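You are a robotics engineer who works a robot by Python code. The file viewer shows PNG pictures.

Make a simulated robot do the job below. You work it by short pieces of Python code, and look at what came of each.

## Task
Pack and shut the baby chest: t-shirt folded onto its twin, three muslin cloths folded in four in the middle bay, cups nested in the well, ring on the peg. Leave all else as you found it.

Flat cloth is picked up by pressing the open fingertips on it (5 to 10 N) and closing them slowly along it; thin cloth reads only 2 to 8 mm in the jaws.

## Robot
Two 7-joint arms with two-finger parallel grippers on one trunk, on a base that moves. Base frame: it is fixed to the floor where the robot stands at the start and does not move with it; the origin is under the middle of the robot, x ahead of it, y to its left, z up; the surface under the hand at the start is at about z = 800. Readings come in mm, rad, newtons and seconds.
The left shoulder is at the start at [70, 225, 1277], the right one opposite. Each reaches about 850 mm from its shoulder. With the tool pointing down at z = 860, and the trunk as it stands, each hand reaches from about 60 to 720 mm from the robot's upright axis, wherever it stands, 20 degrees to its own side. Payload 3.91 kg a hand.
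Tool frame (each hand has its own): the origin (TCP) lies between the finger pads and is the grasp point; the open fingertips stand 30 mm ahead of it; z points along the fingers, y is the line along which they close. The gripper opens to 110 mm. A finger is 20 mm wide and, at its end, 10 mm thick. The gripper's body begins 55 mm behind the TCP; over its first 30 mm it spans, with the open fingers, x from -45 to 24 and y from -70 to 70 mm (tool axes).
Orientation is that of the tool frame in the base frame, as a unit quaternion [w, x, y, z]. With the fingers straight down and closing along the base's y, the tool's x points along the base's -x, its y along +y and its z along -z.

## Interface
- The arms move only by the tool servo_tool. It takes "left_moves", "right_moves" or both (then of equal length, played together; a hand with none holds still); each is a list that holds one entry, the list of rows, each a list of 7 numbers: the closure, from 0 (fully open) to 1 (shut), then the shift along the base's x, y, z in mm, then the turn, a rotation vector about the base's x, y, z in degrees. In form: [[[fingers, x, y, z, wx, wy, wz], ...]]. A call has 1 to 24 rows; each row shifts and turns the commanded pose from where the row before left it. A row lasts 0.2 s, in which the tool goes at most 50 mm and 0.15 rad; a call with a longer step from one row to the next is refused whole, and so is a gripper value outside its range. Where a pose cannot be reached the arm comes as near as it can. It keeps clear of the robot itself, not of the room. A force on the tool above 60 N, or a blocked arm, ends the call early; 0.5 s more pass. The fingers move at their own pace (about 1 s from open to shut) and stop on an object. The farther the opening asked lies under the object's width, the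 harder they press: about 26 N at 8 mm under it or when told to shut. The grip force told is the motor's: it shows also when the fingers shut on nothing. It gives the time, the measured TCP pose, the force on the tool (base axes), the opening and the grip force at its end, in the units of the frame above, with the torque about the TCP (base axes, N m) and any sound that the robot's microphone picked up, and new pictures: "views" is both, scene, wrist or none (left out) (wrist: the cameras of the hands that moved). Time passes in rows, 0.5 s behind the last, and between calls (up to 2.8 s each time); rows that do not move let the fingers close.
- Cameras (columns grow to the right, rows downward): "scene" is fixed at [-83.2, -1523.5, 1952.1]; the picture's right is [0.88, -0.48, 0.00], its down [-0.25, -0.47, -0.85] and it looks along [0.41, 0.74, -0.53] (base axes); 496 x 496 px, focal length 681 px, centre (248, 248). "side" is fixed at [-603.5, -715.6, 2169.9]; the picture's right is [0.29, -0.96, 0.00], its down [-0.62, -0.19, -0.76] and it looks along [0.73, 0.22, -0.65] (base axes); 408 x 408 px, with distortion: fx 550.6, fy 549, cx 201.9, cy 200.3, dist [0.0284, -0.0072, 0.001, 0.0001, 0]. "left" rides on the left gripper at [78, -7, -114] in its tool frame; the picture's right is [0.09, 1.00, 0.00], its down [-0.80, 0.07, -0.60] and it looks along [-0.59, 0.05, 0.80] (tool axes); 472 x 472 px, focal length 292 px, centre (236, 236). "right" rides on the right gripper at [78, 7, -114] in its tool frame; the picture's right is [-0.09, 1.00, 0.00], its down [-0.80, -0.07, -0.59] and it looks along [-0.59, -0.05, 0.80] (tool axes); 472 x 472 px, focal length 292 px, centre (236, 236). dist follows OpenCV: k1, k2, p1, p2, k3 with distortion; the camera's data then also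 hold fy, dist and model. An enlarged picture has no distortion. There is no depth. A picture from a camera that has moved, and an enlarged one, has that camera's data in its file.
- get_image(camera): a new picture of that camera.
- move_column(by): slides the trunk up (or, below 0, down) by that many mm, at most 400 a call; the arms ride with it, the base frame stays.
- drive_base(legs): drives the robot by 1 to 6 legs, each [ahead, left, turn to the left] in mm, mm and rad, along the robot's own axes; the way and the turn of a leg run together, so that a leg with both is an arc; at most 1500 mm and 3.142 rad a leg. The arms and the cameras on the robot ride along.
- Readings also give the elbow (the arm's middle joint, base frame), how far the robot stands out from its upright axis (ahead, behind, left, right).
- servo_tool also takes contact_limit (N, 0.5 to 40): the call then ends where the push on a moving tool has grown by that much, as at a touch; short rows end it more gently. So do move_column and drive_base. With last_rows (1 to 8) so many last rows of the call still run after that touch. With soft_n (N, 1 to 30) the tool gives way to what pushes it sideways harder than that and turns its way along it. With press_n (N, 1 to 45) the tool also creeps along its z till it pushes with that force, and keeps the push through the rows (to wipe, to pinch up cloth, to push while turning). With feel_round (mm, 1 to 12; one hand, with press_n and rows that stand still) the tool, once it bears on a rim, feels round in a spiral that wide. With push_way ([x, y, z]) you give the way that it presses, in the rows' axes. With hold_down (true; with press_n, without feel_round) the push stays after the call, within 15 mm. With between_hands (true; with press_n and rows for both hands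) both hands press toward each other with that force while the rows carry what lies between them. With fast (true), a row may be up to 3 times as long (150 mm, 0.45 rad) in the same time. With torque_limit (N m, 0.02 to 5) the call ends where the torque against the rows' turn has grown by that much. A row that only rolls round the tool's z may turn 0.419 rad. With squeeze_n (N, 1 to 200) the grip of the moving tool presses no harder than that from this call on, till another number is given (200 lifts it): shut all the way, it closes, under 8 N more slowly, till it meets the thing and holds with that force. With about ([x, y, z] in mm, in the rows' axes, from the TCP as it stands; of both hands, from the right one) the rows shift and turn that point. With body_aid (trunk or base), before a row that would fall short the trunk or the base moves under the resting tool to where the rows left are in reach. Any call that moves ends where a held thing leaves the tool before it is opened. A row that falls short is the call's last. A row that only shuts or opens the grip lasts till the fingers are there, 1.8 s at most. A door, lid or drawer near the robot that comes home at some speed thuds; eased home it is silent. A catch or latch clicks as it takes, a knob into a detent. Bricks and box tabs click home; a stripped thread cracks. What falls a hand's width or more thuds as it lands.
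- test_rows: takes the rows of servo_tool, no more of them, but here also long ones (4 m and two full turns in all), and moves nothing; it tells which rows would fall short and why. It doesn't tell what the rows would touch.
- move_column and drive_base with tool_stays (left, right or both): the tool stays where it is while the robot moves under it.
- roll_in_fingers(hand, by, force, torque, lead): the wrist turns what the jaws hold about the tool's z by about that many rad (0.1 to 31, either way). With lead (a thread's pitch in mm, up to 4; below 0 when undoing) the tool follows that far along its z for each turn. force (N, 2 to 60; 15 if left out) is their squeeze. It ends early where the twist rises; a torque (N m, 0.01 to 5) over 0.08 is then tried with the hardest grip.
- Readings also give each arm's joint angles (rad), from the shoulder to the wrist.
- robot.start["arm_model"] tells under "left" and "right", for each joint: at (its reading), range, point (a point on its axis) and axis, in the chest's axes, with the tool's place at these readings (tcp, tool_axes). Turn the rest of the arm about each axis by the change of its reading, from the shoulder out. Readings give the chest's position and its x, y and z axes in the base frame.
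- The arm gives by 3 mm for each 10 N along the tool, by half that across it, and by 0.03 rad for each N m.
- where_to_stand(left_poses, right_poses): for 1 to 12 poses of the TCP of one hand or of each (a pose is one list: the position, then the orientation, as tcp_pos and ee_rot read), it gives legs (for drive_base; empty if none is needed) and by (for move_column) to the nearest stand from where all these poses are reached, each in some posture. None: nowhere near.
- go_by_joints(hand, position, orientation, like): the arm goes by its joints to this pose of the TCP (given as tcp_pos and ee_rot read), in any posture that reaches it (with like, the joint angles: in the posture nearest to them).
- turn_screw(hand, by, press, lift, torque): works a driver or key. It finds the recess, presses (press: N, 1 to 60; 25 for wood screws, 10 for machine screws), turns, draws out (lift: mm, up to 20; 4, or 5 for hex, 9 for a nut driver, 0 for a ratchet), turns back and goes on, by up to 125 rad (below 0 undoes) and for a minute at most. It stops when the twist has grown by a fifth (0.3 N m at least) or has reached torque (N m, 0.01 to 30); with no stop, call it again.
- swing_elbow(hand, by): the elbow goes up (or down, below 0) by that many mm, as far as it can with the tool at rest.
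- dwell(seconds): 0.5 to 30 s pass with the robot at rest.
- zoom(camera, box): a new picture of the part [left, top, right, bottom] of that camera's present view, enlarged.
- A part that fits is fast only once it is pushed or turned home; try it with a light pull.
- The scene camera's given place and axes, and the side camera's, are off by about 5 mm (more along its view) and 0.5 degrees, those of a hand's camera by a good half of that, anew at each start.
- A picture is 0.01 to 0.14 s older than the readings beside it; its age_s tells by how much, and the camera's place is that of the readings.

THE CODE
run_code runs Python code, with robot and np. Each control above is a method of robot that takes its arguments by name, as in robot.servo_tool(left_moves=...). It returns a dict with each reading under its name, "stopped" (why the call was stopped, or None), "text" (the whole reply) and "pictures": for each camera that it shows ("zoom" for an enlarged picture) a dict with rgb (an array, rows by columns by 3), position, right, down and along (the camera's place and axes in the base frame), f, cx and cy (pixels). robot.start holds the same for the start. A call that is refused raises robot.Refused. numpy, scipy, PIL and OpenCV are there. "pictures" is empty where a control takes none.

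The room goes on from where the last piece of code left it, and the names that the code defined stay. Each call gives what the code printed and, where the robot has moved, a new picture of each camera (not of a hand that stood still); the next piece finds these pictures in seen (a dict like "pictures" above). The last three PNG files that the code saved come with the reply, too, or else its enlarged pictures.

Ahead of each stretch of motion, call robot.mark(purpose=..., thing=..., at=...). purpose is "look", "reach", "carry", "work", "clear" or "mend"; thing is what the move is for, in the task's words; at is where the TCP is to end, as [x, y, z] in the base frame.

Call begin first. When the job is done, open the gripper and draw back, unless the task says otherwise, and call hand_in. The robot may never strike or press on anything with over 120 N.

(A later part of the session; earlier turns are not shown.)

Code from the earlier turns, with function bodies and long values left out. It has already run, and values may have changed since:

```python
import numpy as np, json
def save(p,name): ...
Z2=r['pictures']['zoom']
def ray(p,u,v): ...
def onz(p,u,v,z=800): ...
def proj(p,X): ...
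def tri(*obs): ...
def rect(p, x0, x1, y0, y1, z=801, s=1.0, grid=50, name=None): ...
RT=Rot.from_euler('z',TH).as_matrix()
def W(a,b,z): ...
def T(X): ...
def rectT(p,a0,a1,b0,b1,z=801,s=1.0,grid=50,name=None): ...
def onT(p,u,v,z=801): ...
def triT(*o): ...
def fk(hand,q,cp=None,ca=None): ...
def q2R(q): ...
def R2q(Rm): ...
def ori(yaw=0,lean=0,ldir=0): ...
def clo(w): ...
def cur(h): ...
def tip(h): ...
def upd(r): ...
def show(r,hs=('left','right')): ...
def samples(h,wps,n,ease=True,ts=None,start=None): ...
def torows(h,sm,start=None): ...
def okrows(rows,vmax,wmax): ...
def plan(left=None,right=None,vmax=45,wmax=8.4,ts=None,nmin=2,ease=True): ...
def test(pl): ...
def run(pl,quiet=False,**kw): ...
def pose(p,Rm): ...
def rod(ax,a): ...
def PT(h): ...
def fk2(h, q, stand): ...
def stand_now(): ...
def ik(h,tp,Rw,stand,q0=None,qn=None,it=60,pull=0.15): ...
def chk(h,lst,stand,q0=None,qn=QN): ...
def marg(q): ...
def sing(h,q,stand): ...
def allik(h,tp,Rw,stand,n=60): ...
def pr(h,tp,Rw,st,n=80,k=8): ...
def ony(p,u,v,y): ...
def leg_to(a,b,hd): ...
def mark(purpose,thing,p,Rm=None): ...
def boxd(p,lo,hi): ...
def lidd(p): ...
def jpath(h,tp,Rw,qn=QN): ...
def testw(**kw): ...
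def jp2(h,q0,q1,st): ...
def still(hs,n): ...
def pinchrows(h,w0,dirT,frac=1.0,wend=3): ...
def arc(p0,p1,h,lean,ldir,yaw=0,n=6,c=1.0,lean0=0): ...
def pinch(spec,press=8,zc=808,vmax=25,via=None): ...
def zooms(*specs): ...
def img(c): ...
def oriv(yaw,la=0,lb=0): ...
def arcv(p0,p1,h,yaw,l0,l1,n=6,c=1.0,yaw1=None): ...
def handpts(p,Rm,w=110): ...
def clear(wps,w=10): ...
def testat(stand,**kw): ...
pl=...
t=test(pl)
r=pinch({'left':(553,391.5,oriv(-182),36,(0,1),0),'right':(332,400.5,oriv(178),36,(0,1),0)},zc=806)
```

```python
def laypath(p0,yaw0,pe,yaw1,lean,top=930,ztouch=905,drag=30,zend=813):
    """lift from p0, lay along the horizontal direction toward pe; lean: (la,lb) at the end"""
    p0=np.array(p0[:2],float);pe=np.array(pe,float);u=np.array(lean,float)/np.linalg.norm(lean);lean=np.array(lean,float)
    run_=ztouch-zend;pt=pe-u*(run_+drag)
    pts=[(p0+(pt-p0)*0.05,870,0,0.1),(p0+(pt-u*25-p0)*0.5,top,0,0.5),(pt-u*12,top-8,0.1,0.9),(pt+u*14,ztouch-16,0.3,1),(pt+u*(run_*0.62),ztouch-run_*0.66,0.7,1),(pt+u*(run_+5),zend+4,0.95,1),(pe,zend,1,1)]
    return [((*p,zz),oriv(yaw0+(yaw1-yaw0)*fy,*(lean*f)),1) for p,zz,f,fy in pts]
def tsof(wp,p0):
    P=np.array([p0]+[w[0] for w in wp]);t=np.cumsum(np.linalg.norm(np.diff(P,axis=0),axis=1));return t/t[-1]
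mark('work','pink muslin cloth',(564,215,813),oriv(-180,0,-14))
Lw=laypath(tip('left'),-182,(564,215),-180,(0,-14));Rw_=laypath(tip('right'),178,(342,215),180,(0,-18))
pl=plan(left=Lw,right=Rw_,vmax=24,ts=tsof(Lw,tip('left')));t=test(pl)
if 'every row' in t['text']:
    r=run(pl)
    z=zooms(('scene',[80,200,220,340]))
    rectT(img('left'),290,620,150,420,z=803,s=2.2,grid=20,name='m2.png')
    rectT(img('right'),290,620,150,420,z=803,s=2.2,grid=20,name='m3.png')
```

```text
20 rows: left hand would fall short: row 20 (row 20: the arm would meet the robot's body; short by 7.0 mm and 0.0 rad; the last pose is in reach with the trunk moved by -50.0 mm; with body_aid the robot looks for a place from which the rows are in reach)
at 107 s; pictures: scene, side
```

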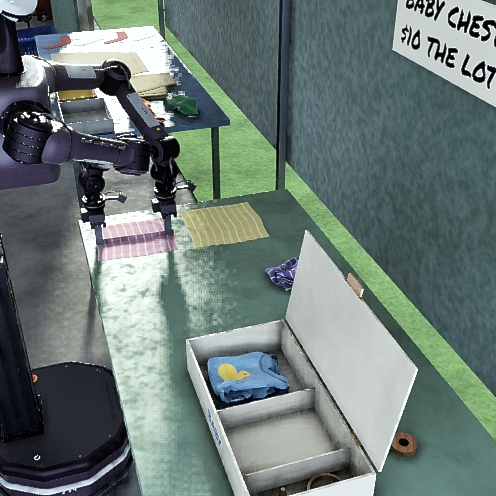

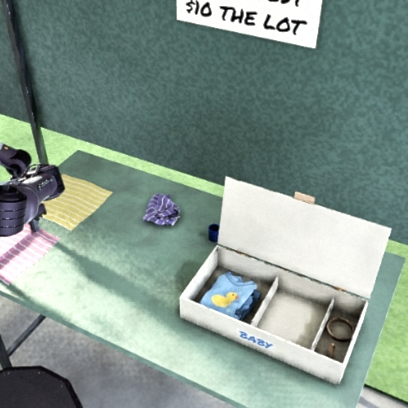

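```python
mark('work','pink muslin cloth',(558,222,813),oriv(-180,0,-12))
Lw=laypath(tip('left'),-182,(558,222),-180,(0,-12));Rw_=laypath(tip('right'),178,(336,222),180,(0,-18))
pl=plan(left=Lw,right=Rw_,vmax=24,ts=tsof(Lw,tip('left')));t=test(pl)
if 'every row' in t['text']:
    r=run(pl)
    z=zooms(('scene',[80,200,220,340]))
    rectT(img('left'),290,620,150,420,z=803,s=2.2,grid=20,name='m2.png')
    rectT(img('right'),290,620,150,420,z=803,s=2.2,grid=20,name='m3.png')
```

```text
20 rows: every row is in reach
t 112.1 stopped None
left tip [557.8 221.8 811.2] F [-0.3  1.8  0.9] w 2.4 gf 26.4 q [1.31, -0.28, -2.12, 0.89, -1.24, 0.01, -0.31] elb [ 448.2  386.8 1242. ]
right tip [336.  221.4 809.9] F [ 0.7  0.9 -0.3] w 2.4 gf 26.2 q [1.21, 0.61, -2.21, 2.09, -0.56, -0.56, -0.44] elb [ 404.1 -122.4 1224. ]
["left joints allow a turn about the tool's z of: [1.047, -3.665]", "right joints allow a turn about the tool's z of: [5.76, -2.793]"]
at 112 s; pictures: scene, right, left, side, z0.png, m2.png, m3.png
```

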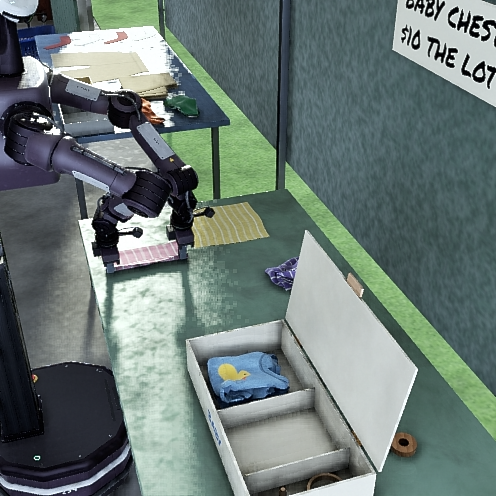

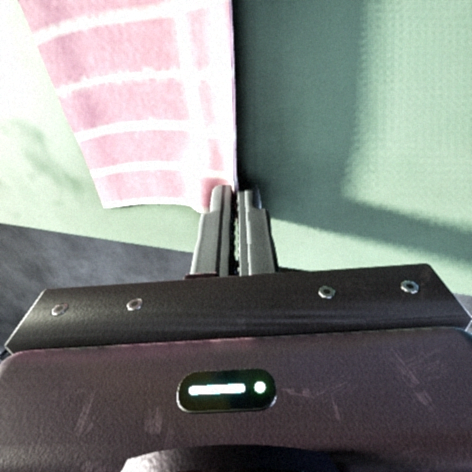

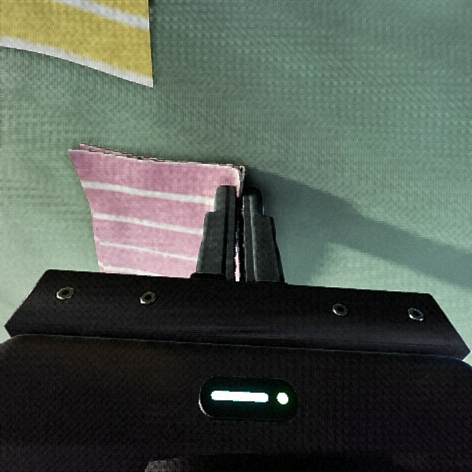

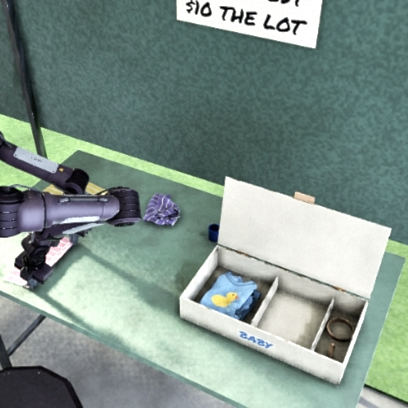

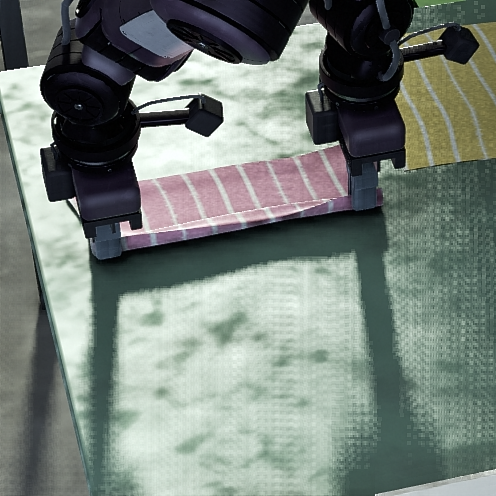

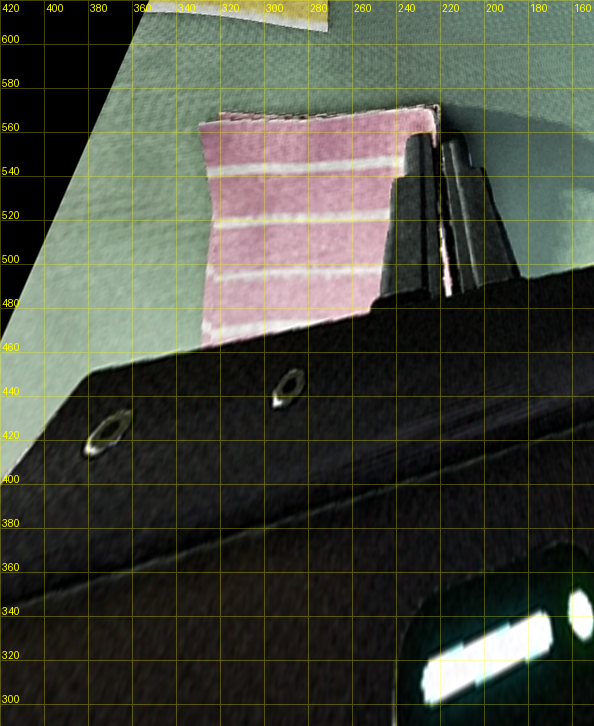

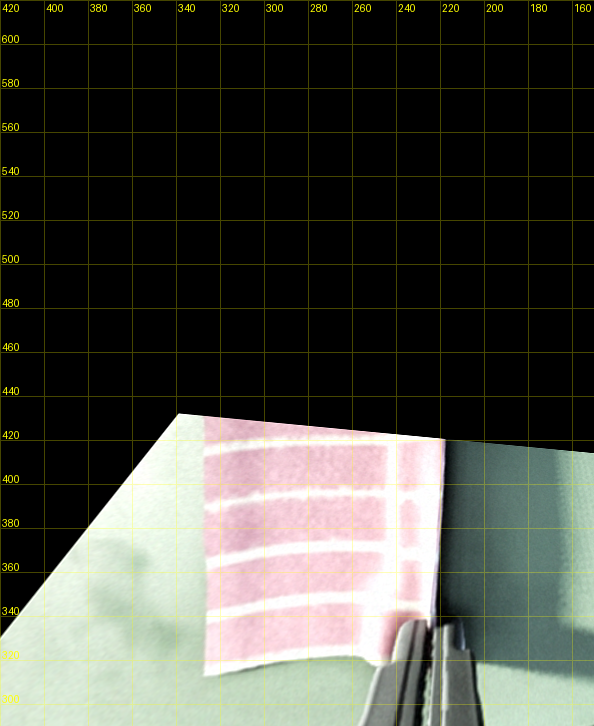

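```python
mark('clear','pink muslin cloth',(556,182,830),oriv(-180))
Lw=[((558,208,814),oriv(-180,0,-2),clo(34)),((558,190,815),oriv(-180,0,2),clo(34)),((556,182,832),oriv(-180,0,4),clo(34)),((520,260,868),oriv(-135,0,10),clo(34)),((445,316,842),oriv(-90,0,14),clo(34))]
Rw_=[((336,208,814),oriv(180,0,-4),clo(34)),((336,190,815),oriv(180,0,0),clo(34)),((336,182,832),oriv(180,0,0),clo(34)),((365,180,862),oriv(135,0,-12),clo(34)),((445,218,842),oriv(90,0,-16),clo(34))]
pl=plan(left=Lw,right=Rw_,vmax=40,ts=[0.18,0.28,0.37,0.68,1],nmin=22);t=test(pl)
if 'every row' in t['text']:
    r=run(pl)
    z=zooms(('scene',[80,200,220,340]))
    rectT(img('left'),290,620,150,420,z=804,s=2.2,grid=20,name='m2.png')
    rectT(img('right'),290,620,150,420,z=804,s=2.2,grid=20,name='m3.png')
```

```text
22 rows: every row is in reach
t 117.6 stopped None
left tip [445.3 316.1 841.3] F [0.2 0.  0.6] w 34.3 gf 0.0 q [1.08, 0.69, -1.73, 1.92, -0.99, -0.41, 1.08] elb [ 394.3  660.6 1209. ]
right tip [444.9 219.2 842. ] F [ 0.3  0.2 -0.6] w 34.1 gf 0.0 q [1.12, 0.66, -1.78, 1.91, -0.93, -0.38, 1.07] elb [ 392.6 -132.5 1216. ]
["left joints allow a turn about the tool's z of: [4.363, -2.094]", "right joints allow a turn about the tool's z of: [2.094, -4.363]"]
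at 118 s; pictures: scene, right, left, side, z0.png, m2.png, m3.png
```

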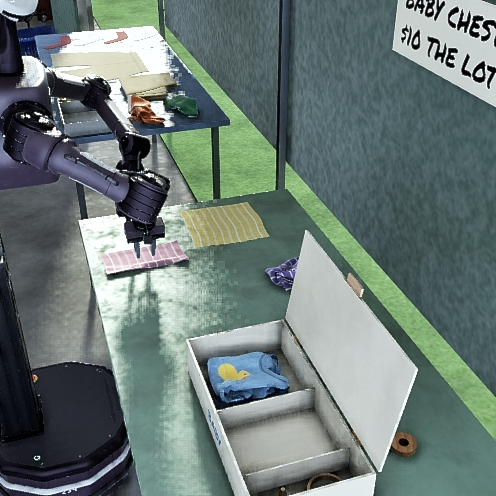

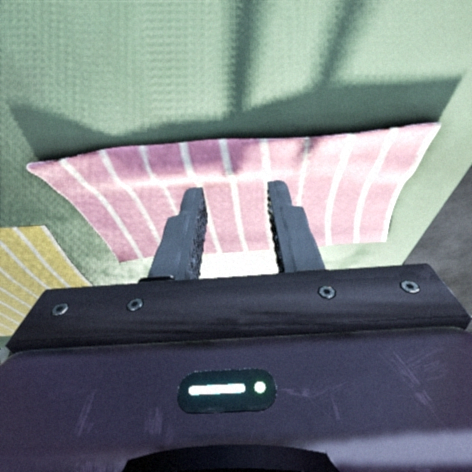

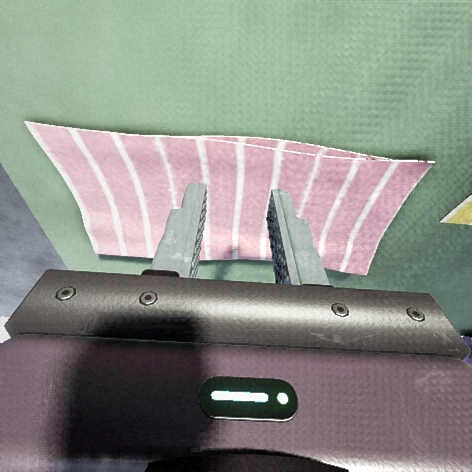

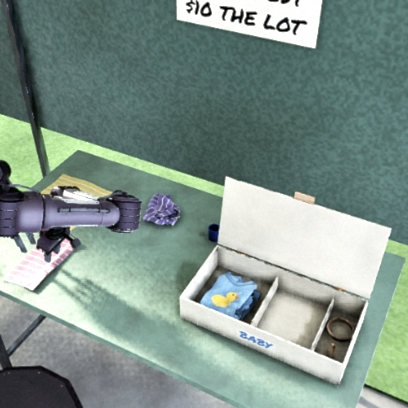

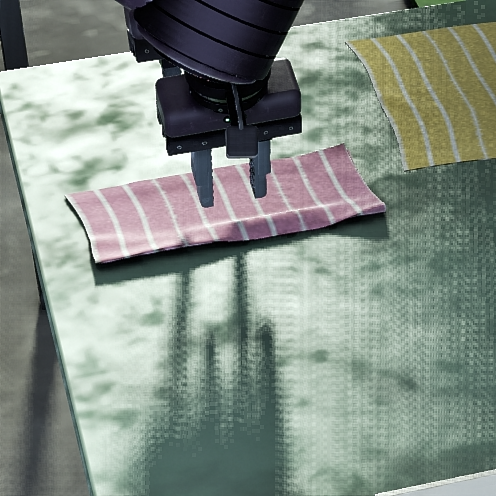

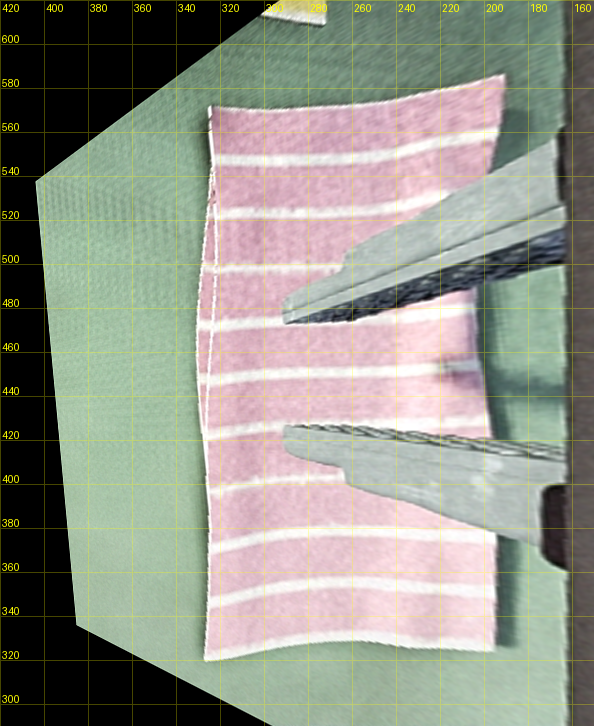

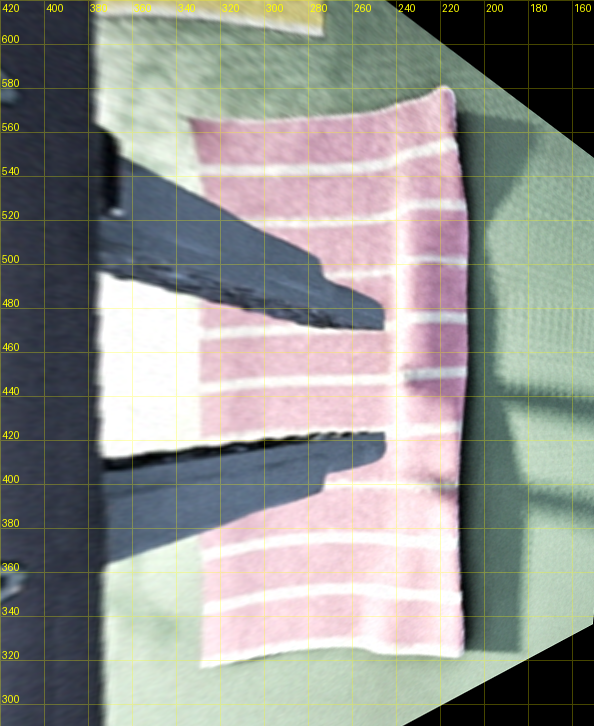

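```python
def baypath(b,yaw,lb,zf=808,aend=522,hang=107):
    zt=zf+hang
    return [((625,b,zt+70),oriv(yaw,-18,lb),1),((655,b,zt+16),oriv(yaw,-22,lb),1),((634,b,zt-14),oriv(yaw,-22,lb),1),((585,b,zt-62),oriv(yaw,-20,lb),1),((aend+24,b,zf+15),oriv(yaw,-18,lb),1),((aend,b,zf+12),oriv(yaw,-16,lb),1)]
BL=baypath(-533,-90,18);BR=baypath(-621,90,-13);clear(BL);clear(BR)
t=testat((100,-510),left=[((560,-500,1030),oriv(-90,-10,16))]+BL,right=[((560,-588,1030),oriv(90,-10,-14))]+BR)
if 'every row' in t['text']:
    mark('reach','pink muslin cloth',(446,311,803),oriv(-90,0,14))
    r=pinch({'left':(446,311.5,oriv(-90,0,14),34,(1,0),0),'right':(448,222.5,oriv(90,0,-15),34,(1,0),0)},zc=809)
    _=zooms(('left',[120,80,360,320]),('right',[120,60,360,300]))
```

```text
[ 625 -533  985] lid 60; [ 655 -533  931] lid 26; [ 634 -533  901] lid 41; [ 585 -533  853] lid 75; [ 546 -533  823] lid 104; [ 522 -533  820] lid 124; 
[ 625 -621  985] lid 61; [ 655 -621  931] lid 28; [ 634 -621  901] lid 42; [ 585 -621  853] lid 77; [ 546 -621  823] lid 105; [ 522 -621  820] lid 125; 
every row is in reach
5 rows: every row is in reach
left pressed [445.6 310.  805. ] [0.4, 1.7, 5.3]
right pressed [448.9 223.5 803.7] [0.9, -2.5, 10.0]
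t 127.9 stopped None
left tip [445.6 309.2 804.8] F [0.4 1.1 7.6] w 3.4 gf 2.5 q [1.04, 0.63, -1.78, 1.82, -0.9, -0.43, 1.01] elb [ 397.7  647.  1194. ]
right tip [449.5 224.8 803.7] F [ 2.1 -1.3  7.7] w 4.6 gf 3.9 q [1.08, 0.58, -1.83, 1.79, -0.86, -0.39, 1.02] elb [ 397.4 -113.4 1199. ]
["left joints allow a turn about the tool's z of: [4.363, -3.491]", "right joints allow a turn about the tool's z of: [3.491, -4.363]"]
at 128 s; pictures: scene, right, left, side, z0.png, z1.png
```

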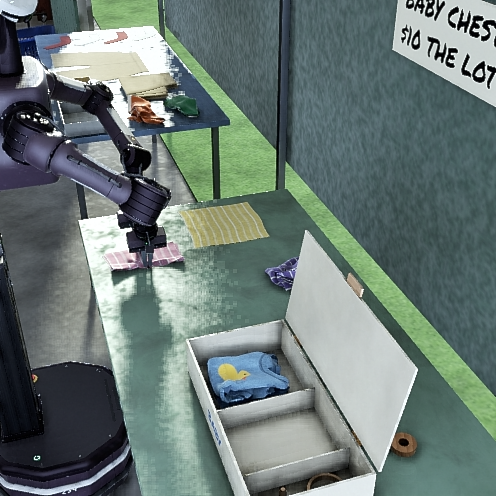

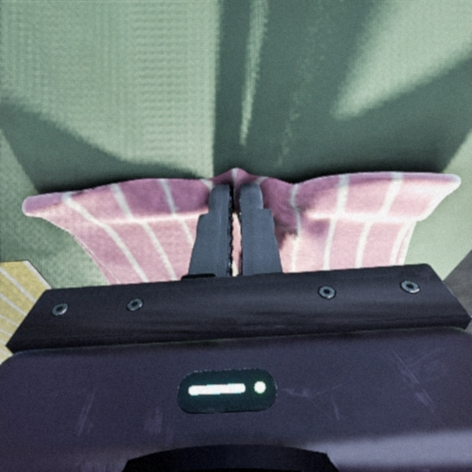

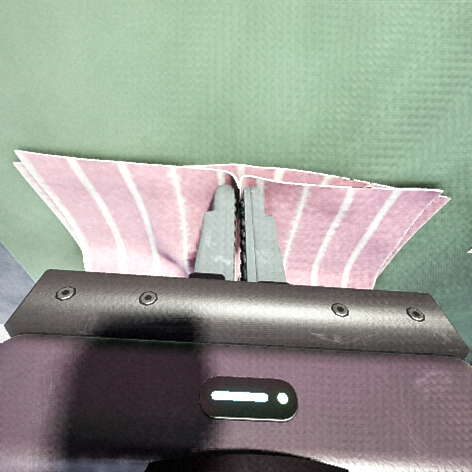

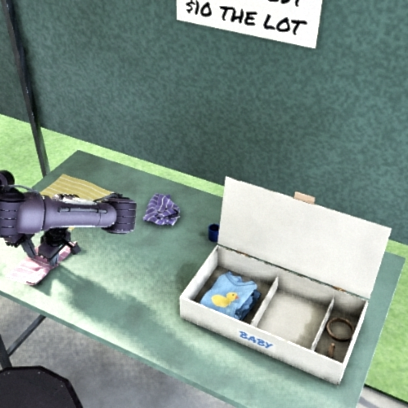

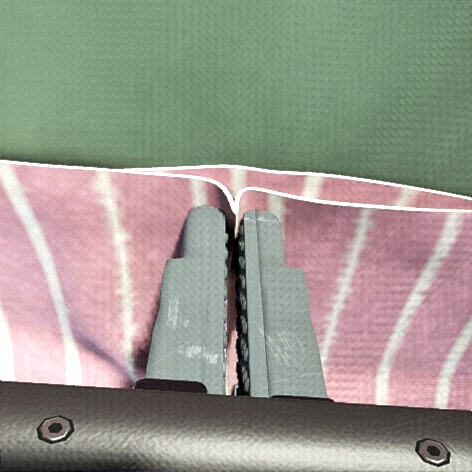

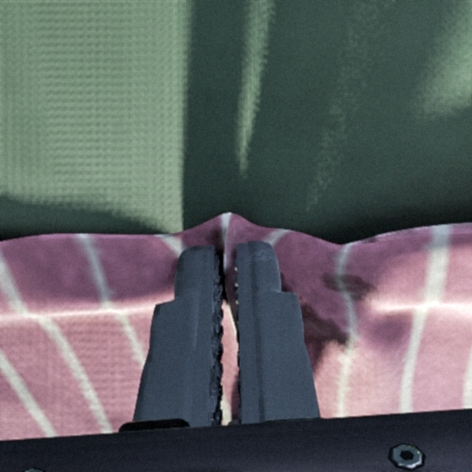

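```python
r=robot.get_image(camera='left');print({k:r.get(k) for k in('left_grip_width','left_grasp_force','right_grip_width','right_grasp_force')})
rectT(r['pictures']['left'],310,590,200,350,z=803,s=3.5,grid=20,name='m2.png')
_=zooms(('left',[190,140,290,240]),('scene',[95,222,195,322]))
```

```text
{'left_grip_width': None, 'left_grasp_force': None, 'right_grip_width': None, 'right_grasp_force': None}
at 128 s; pictures: m2.png, z0.png, z1.png
```

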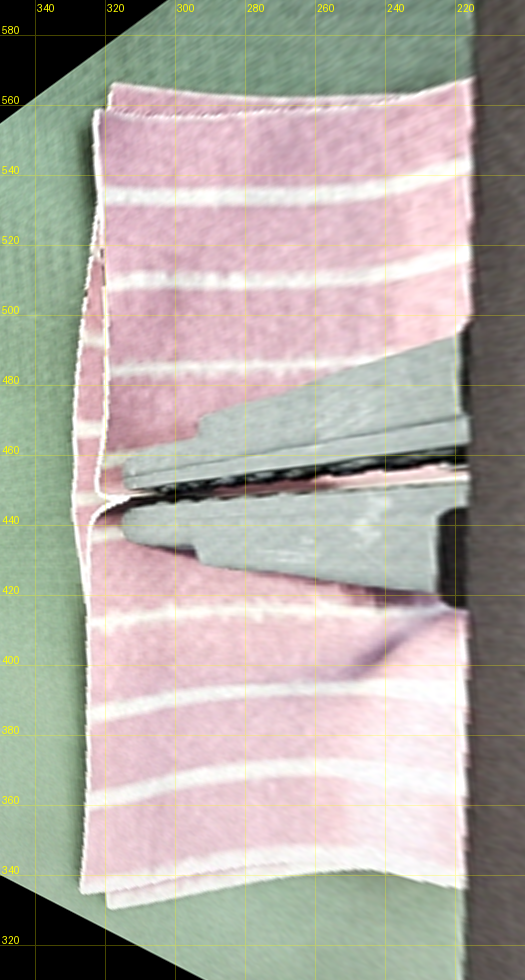

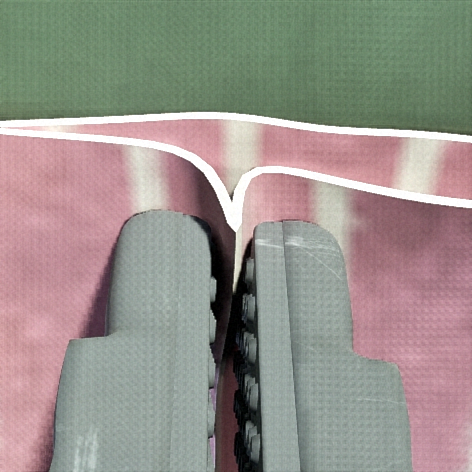

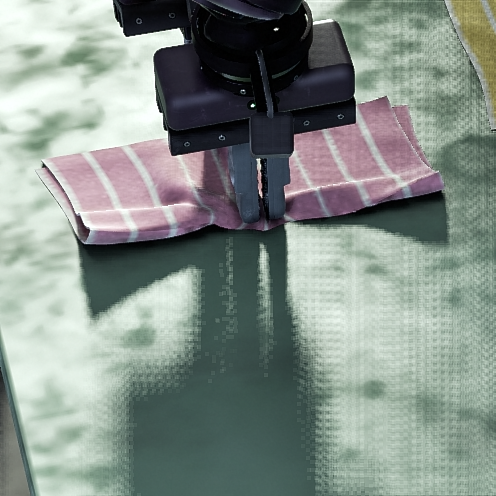

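```python
mark('mend','pink muslin cloth',(446,317,803),oriv(-90,0,9))
r=run({h:[[clo(w),0,0,0,0,0,0] for w in(16,25,33)] for h in('left','right')},quiet=True)
RLp=oriv(-90,0,9);RRp=oriv(90,0,-15)
pl=plan(left=[((446,314,818),oriv(-90,0,11),clo(40)),((446,318,816),RLp,clo(64)),((446,318,808),RLp,clo(64))],right=[((448,224,822),RRp,clo(40)),((448,223,820),RRp,clo(64)),((448,222.5,809),RRp,clo(64))],ts=[0.3,0.7,1],nmin=7,ease=False)
t=test(pl);r=run(pl,quiet=True)
r=run(still(('left','right'),4),press_n=9)
za=img('left')
def pinchrows(h,w0,dirT,frac=1.0,wend=3):
    n=max(4,int(round((w0-14)/7)))
    ws=list(np.linspace(w0,14,n+1)[1:])+[0,0,0];rows=[];wp=w0;d=W(*dirT,0)
    for i,w in enumerate(ws):
        we=max(w,wend);s=(wp-we)/2*frac;wp=we
        rows.append([clo(w),*map(float,d*s),0,0,0])
    return rows
r=run({h:pinchrows(h,64,(1,0),0) for h in('left','right')},press_n=9)
_=zooms(('left',[140,90,340,290]),('right',[140,90,340,290]));save(za,'z2.png')
```

```text
7 rows: every row is in reach
t 133.9 stopped None
left tip [445.6 318.4 803.6] F [ 0.3  2.5 10.7] w 63.6 gf 0.2 q [1.05, 0.58, -1.78, 1.79, -1.0, -0.46, 1.08] elb [ 406.   634.2 1194. ]
right tip [447.3 222.2 803.6] F [-1.1 -1.7  9.7] w 64.1 gf 0.0 q [1.07, 0.6, -1.82, 1.79, -0.86, -0.38, 1.0] elb [ 394. -117. 1199.]
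["left joints allow a turn about the tool's z of: [4.538, -2.094]", "right joints allow a turn about the tool's z of: [3.316, -4.363]"]
t 142.5 stopped None
left tip [446.  317.6 803.7] F [0.  1.3 8.8] w 4.8 gf 25.8 q [1.05, 0.58, -1.78, 1.79, -1.0, -0.45, 1.09] elb [ 405.   634.1 1194. ]
right tip [447.8 223.2 803.6] F [ 0.5 -0.5  9.6] w 6.2 gf 7.2 q [1.07, 0.6, -1.82, 1.79, -0.86, -0.38, 0.99] elb [ 394. -117. 1198.]
["left joints allow a turn about the tool's z of: [4.538, -2.094]", "right joints allow a turn about the tool's z of: [3.316, -4.363]"]
at 143 s; pictures: scene, left, side, z0.png, z1.png, z2.png
```

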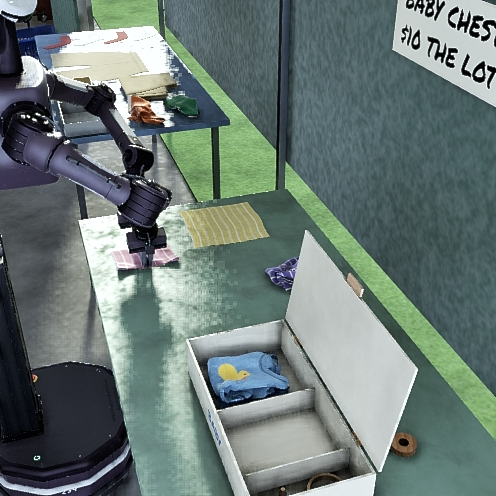

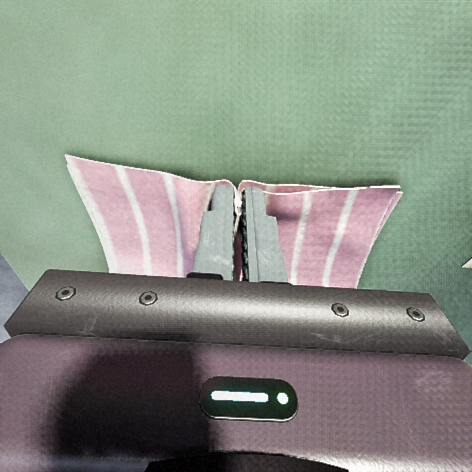

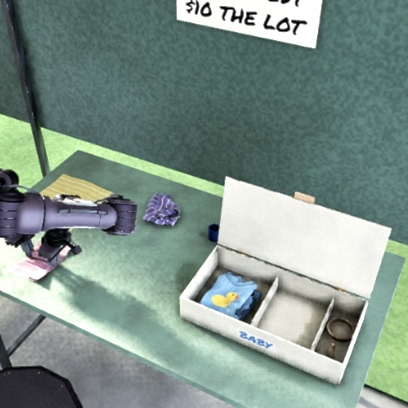

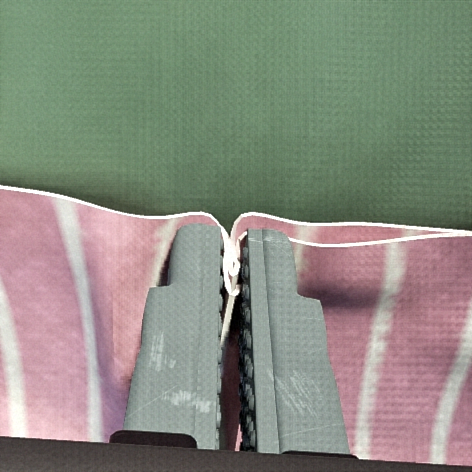

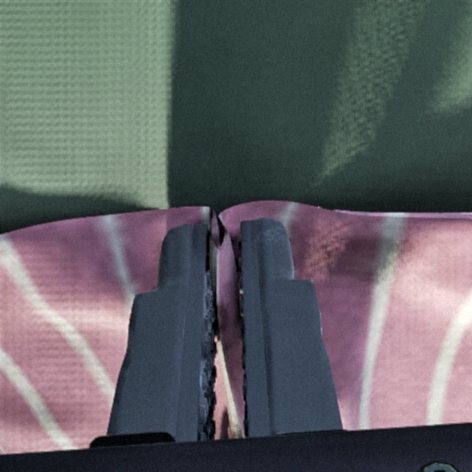

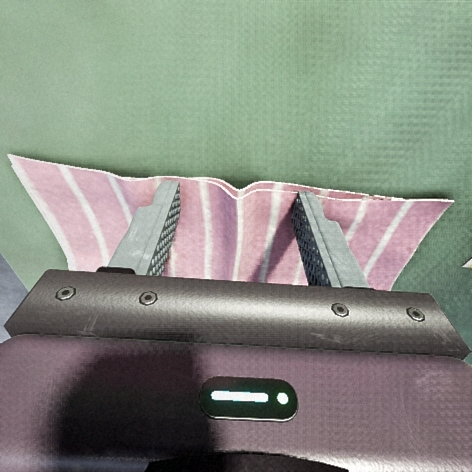

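```python
mark('carry','pink muslin cloth',(535,-530,820),oriv(-90,-16,18))
bl,br=tip('left')[1],tip('right')[1]
pl=plan(left=[((450,bl,900),oriv(-90,0,12),1),((500,bl-4,975),oriv(-90,-5,14),1),((565,bl-12,1020),oriv(-90,-12,16),1)],right=[((451,br,900),oriv(90,0,-15),1),((500,br-4,975),oriv(90,-5,-14),1),((565,br-12,1020),oriv(90,-12,-14),1)],vmax=30);t=test(pl)
if 'every row' in t['text']:
    r=run(pl)
    z=zooms(('scene',[110,140,250,280]),('side',[20,130,160,270]))
```

```text
11 rows: every row is in reach
t 145.2 stopped None
left tip [ 564.5  306.1 1016.3] F [-1.6  0.4 -1.2] w 4.6 gf 26.4 q [1.46, 0.69, -1.55, 1.99, -1.24, -0.23, 1.26] elb [ 423.5  661.7 1300. ]
right tip [ 564.8  210.5 1016.8] F [ 0.1  2.9 -2.1] w 4.6 gf 3.6 q [1.47, 0.66, -1.55, 1.97, -1.27, -0.23, 1.26] elb [ 417.9 -132.1 1302. ]
["left joints allow a turn about the tool's z of: [4.538, -1.745]", "right joints allow a turn about the tool's z of: [1.745, -4.538]"]
at 146 s; pictures: scene, right, left, side, z0.png, z1.png
```

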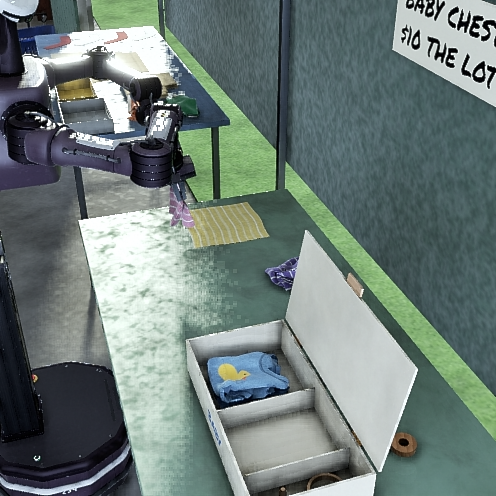

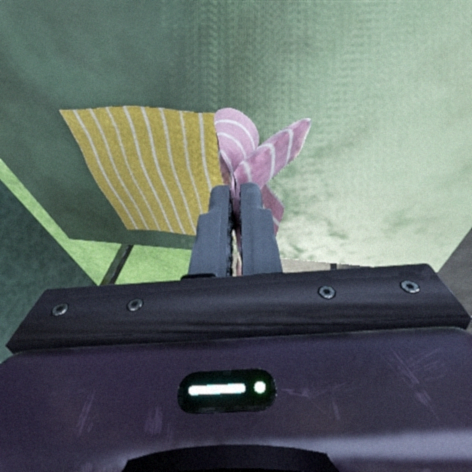

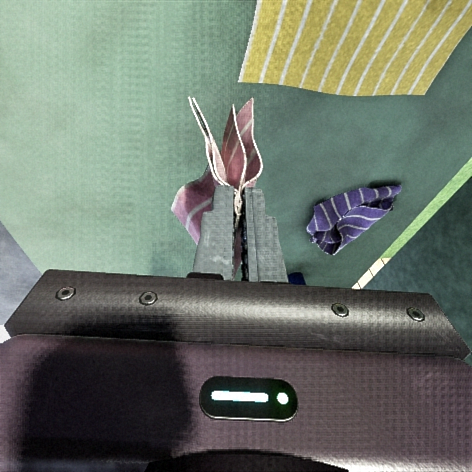

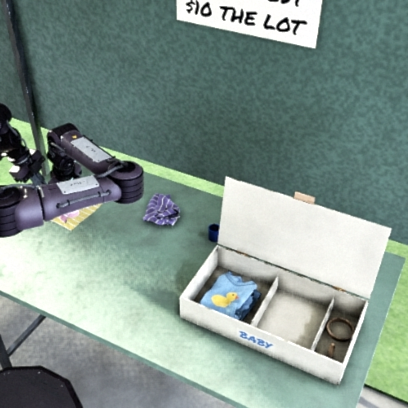

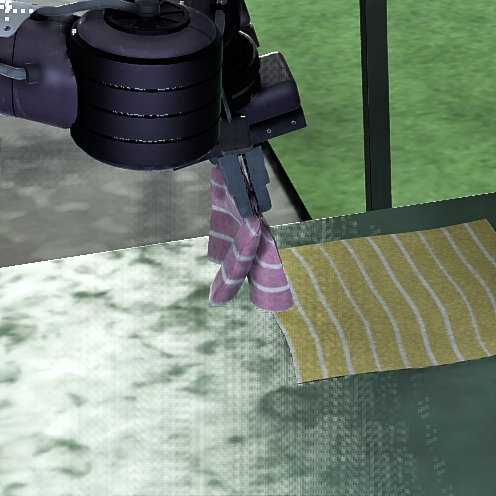

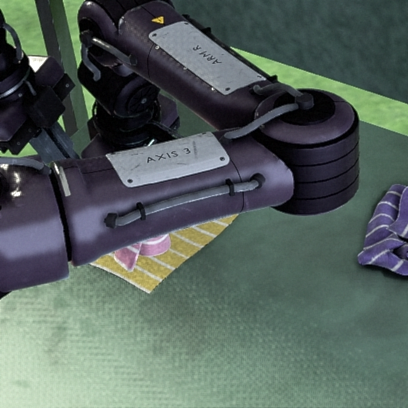

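```python
r=upd(robot.drive_base(legs=[leg_to(100,-512,0)]));show(r);print(stand_now())
if not r['stopped']:
    sep=tip('left')[1]-tip('right')[1];BC=-577
    pl=plan(left=[((600,BC+sep/2+5,1005),oriv(-90,-18,18),1),((632,BC+sep/2,965),oriv(-90,-24,18),1)],right=[((600,BC-sep/2+5,1005),oriv(90,-18,-13),1),((632,BC-sep/2,965),oriv(90,-24,-12),1)],vmax=26);t=test(pl)
    if 'every row' in t['text']:
        r=run(pl)
        z=zooms(('scene',[210,330,370,490]),('side',[230,220,370,360]))
        rectT(img('left'),430,720,-720,-440,z=808,s=2.5,grid=20,name='m3.png')
```

```text
t 151.3 stopped None
left tip [ 556.6 -464.  1016.3] F [ 0.1 -1.4  0.1] w 4.6 gf 25.8 q [1.46, 0.69, -1.55, 1.99, -1.24, -0.23, 1.26] elb [ 407.4 -112.6 1300. ]
right tip [ 558.6 -559.9 1016.4] F [-0.2  1.4 -1.5] w 4.6 gf 3.8 q [1.47, 0.66, -1.55, 1.97, -1.27, -0.23, 1.26] elb [ 419.1 -906.4 1302. ]
[]
(np.float64(96.79888501936742), np.float64(-516.2446860346432), np.float64(0.5607879393675823), 1326.6)
7 rows: every row is in reach
t 153.9 stopped None
left tip [ 631.9 -530.4  964.4] F [-0.2 -0.1  0.4] w 4.6 gf 25.8 q [1.35, 0.49, -1.64, 1.73, -0.94, -0.48, 1.04] elb [ 432.6 -164.1 1264. ]
right tip [ 632.6 -626.   965.8] F [ 0.1  2.  -1.7] w 4.3 gf 4.0 q [1.35, 0.81, -1.61, 1.87, -0.99, -0.45, 0.91] elb [ 386.  -943.7 1277. ]
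["left joints allow a turn about the tool's z of: [4.538, -3.316]", "right joints allow a turn about the tool's z of: [2.269, -4.189]"]
at 154 s; pictures: scene, right, left, side, z0.png, z1.png, m3.png
```

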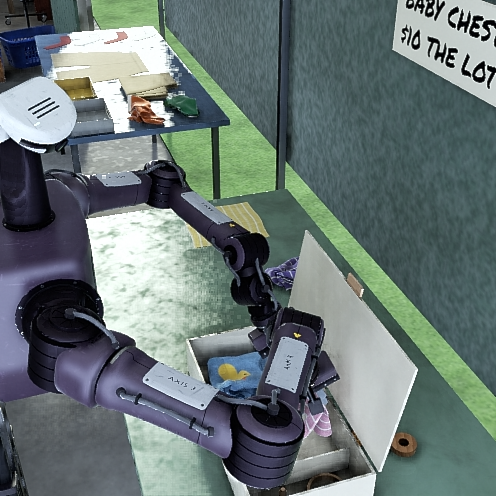

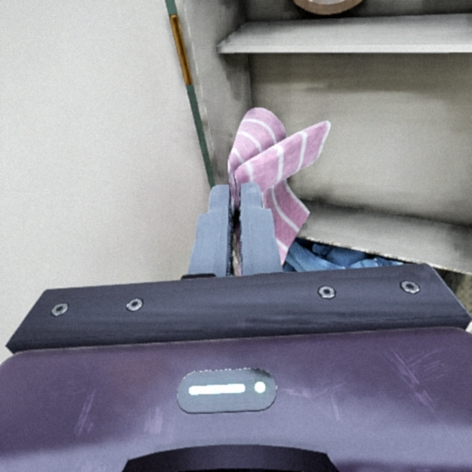

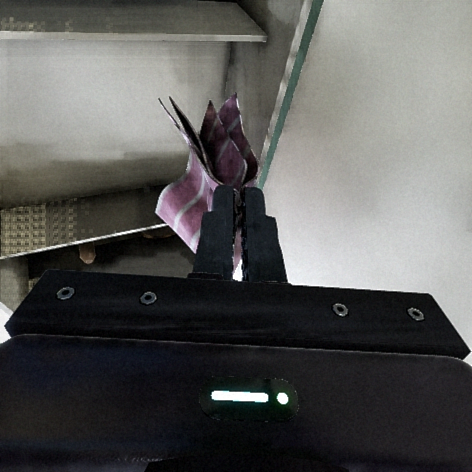

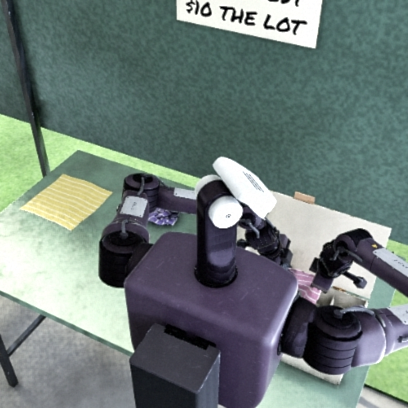

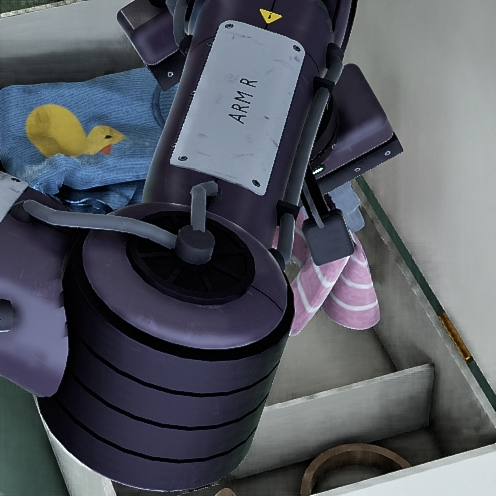

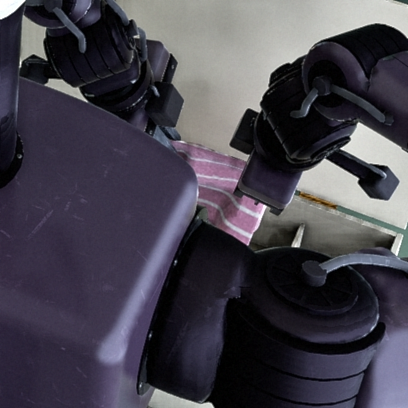

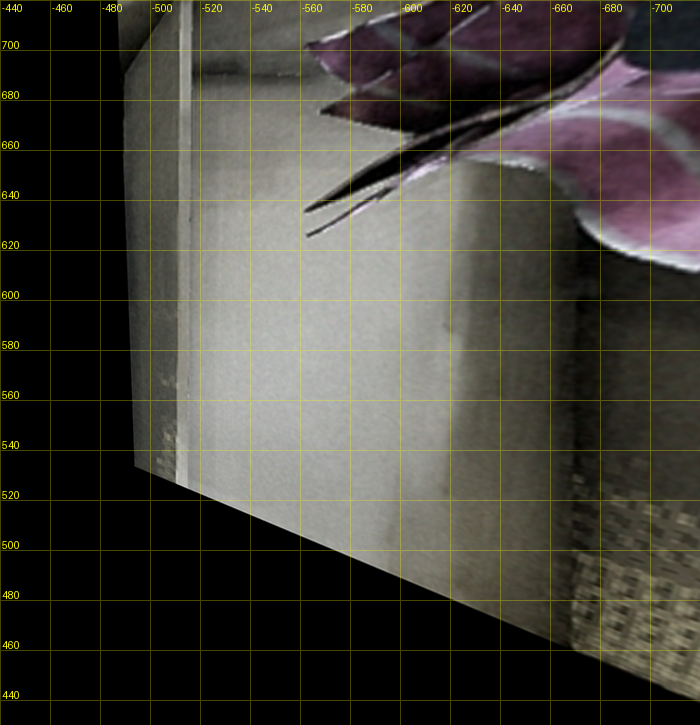

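```python
pl_,pr_=seen['left'],seen['right']
print('fold-side near corner',triT((pr_,330,122),(pl_,156,212)))
print('open-side near corner',triT((pr_,310,212),(pl_,160,98)))
print('fold-side far',triT((pr_,258,108),(z[0],365,327)))
print('div2 back top',triT((pr_,219,46),(z[0],432,366)))
print('div1 back top',triT((pl_,266,38),(Z2,266,297)))
print('floor corner',triT((pr_,251,110),(z[0],392,362)))
rectT(pr_,430,720,-720,-440,z=860,s=2.5,grid=20,name='m2.png')
rectT(pl_,430,720,-720,-440,z=860,s=2.5,grid=20,name='m3.png')
```

```text
fold-side near corner (array([ 599.6, -628.4,  882.7]), [1.5, 1.5])
open-side near corner (array([ 611.7, -527.4,  867.7]), [2.5, 2.5])
fold-side far (array([ 653.1, -630.2,  873.1]), [0.2, 0.2])
div2 back top (array([ 684. , -668.4,  864.1]), [1.2, 1.2])
div1 back top (array([ 685.8, -489.4,  870.4]), [0.4, 0.4])
floor corner (array([ 712.9, -564.8,  748.2]), [0.1, 0.1])
at 154 s; pictures: m2.png, m3.png
```

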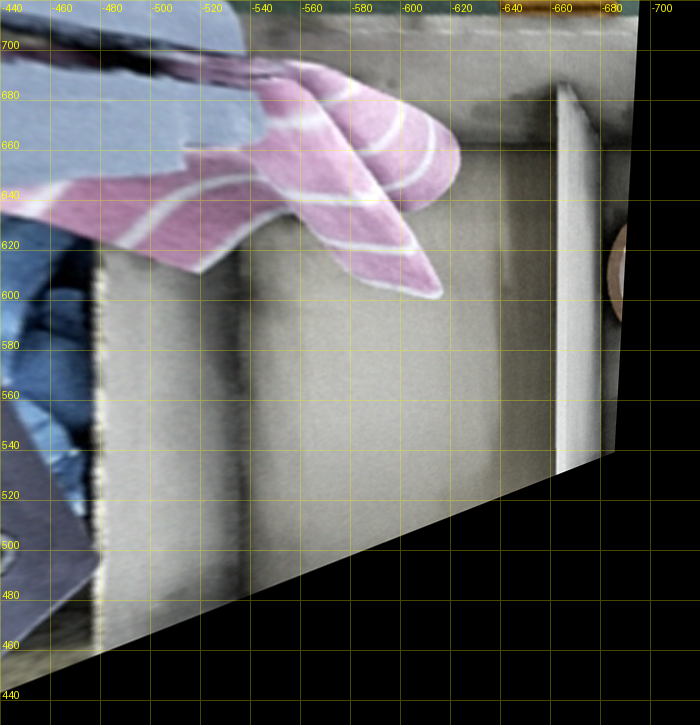

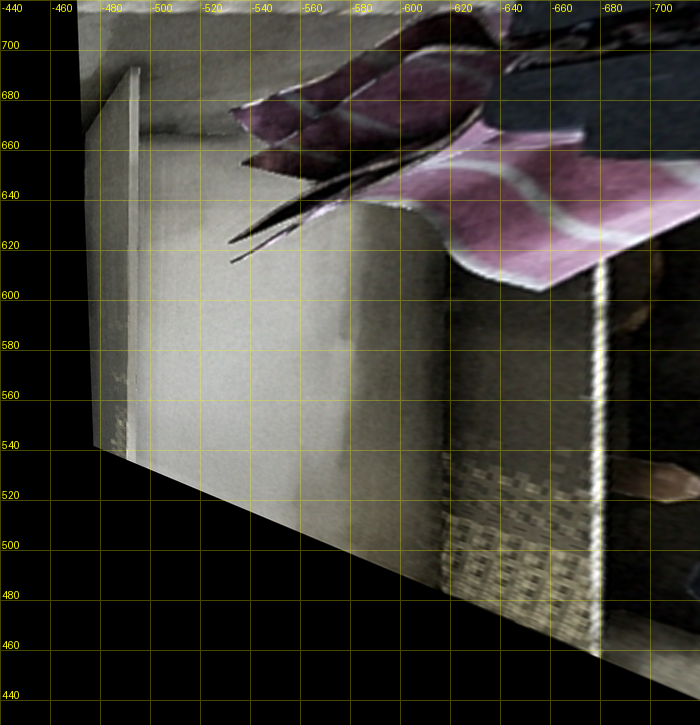

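```python
def boxpts(lo,hi,step=8):
    g=[np.linspace(l,h,max(2,int((h-l)/step)+1)) for l,h in zip(lo,hi)]
    X=np.stack(np.meshgrid(*g,indexing='ij'),-1).reshape(-1,3)
    m=np.any((X==np.array(lo))|(X==np.array(hi)),axis=1);return X[m]
BODY=np.vstack([boxpts((-45,-70,-85),(24,70,-55)),boxpts((-55,-62,-130),(45,62,-85),12),boxpts((60,-25,-145),(108,25,-88),12),boxpts((-52,-52,-245),(52,52,-130),14)])
def handfull(p,Rt,w):
    f=[boxpts((-10,w/2,10),(10,w/2+10,30),5),boxpts((-10,w/2,-55),(10,w/2+15,10),6)]
    f=np.vstack(f);f=np.vstack([f,f*[1,-1,1]]);return p+np.vstack([BODY,f])@Rt.T
WALLS={'front':((446,-767,800),(454,-268,896)),'back':((683,-767,800),(691,-268,896)),'lw':((446,-276,800),(691,-268,896)),'rw':((446,-767,800),(691,-759,896)),'d1':((450,-492,800),(690,-485,869)),'d2':((450,-672,800),(690,-665,869))}
def clearance(h,wps,n=30,ts=None,start=None,lid=True):
    out={}
    for x,Rr,c in samples(h,wps,n,False,ts,start):
        hp=handfull(T(x),RT.T@Rr,max(4,110*(1-c)))
        for k,(lo,hi) in WALLS.items(): out[k]=min(out.get(k,999),boxd(hp,lo,hi).min())
        if lid: out['lid']=min(out.get('lid',999),lidd(hp).min())
    o={k:round(float(v)) for k,v in out.items()};print(h,o);return min(o.values())
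def baypath(b,yaw,lb,dz=0,aend=534):
    return [((660,b,920+dz),oriv(yaw,-28,lb),1),((665,b,896+dz),oriv(yaw,-28,lb),1),((650,b,885+dz),oriv(yaw,-27,lb),1),((608,b,880+dz),oriv(yaw,-20,lb),1),((568,b,853+dz),oriv(yaw,-12,lb),1),((aend+9,b,832+dz),oriv(yaw,-6,lb),1),((aend,b,827+dz),oriv(yaw,-4,lb),1)]
BC=-578.5;sep=95.5
Lw=baypath(BC+sep/2,-90,18);Rw_=baypath(BC-sep/2,90,-12)
c1=clearance('left',Lw);c2=clearance('right',Rw_)
pl=plan(left=Lw,right=Rw_,vmax=20,ts=tsof(Lw,tip('left')));t=test(pl)
if 'every row' in t['text'] and min(c1,c2)>=4:
    r=run(pl)
    z=zooms(('scene',[210,350,350,490]))
    rectT(img('left'),430,720,-720,-440,z=812,s=2.5,grid=20,name='m2.png')
    rectT(img('right'),430,720,-720,-440,z=812,s=2.5,grid=20,name='m3.png')
```

```text
left {'front': 5, 'back': 7, 'lw': 113, 'rw': 210, 'd1': 14, 'd2': 124, 'lid': 14}
right {'front': 6, 'back': 8, 'lw': 323, 'rw': 22, 'd1': 117, 'd2': 19, 'lid': 15}
14 rows: every row is in reach
t 158.1 stopped None
left tip [ 534.4 -530.7  829. ] F [-0.3  0.2 -0.4] w 4.3 gf 26.1 q [1.14, 0.43, -1.74, 1.56, -0.88, -0.29, 0.97] elb [ 419.8 -183.6 1206. ]
right tip [ 533.8 -625.7  827.3] F [ 1.   0.5 -0.3] w 4.3 gf 3.1 q [1.15, 0.72, -1.74, 1.7, -0.94, -0.29, 0.86] elb [ 387.3 -922.1 1226. ]
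["left joints allow a turn about the tool's z of: [4.538, -3.142]", "right joints allow a turn about the tool's z of: [2.443, -4.189]"]
at 158 s; pictures: scene, right, left, side, z0.png, m2.png, m3.png
```

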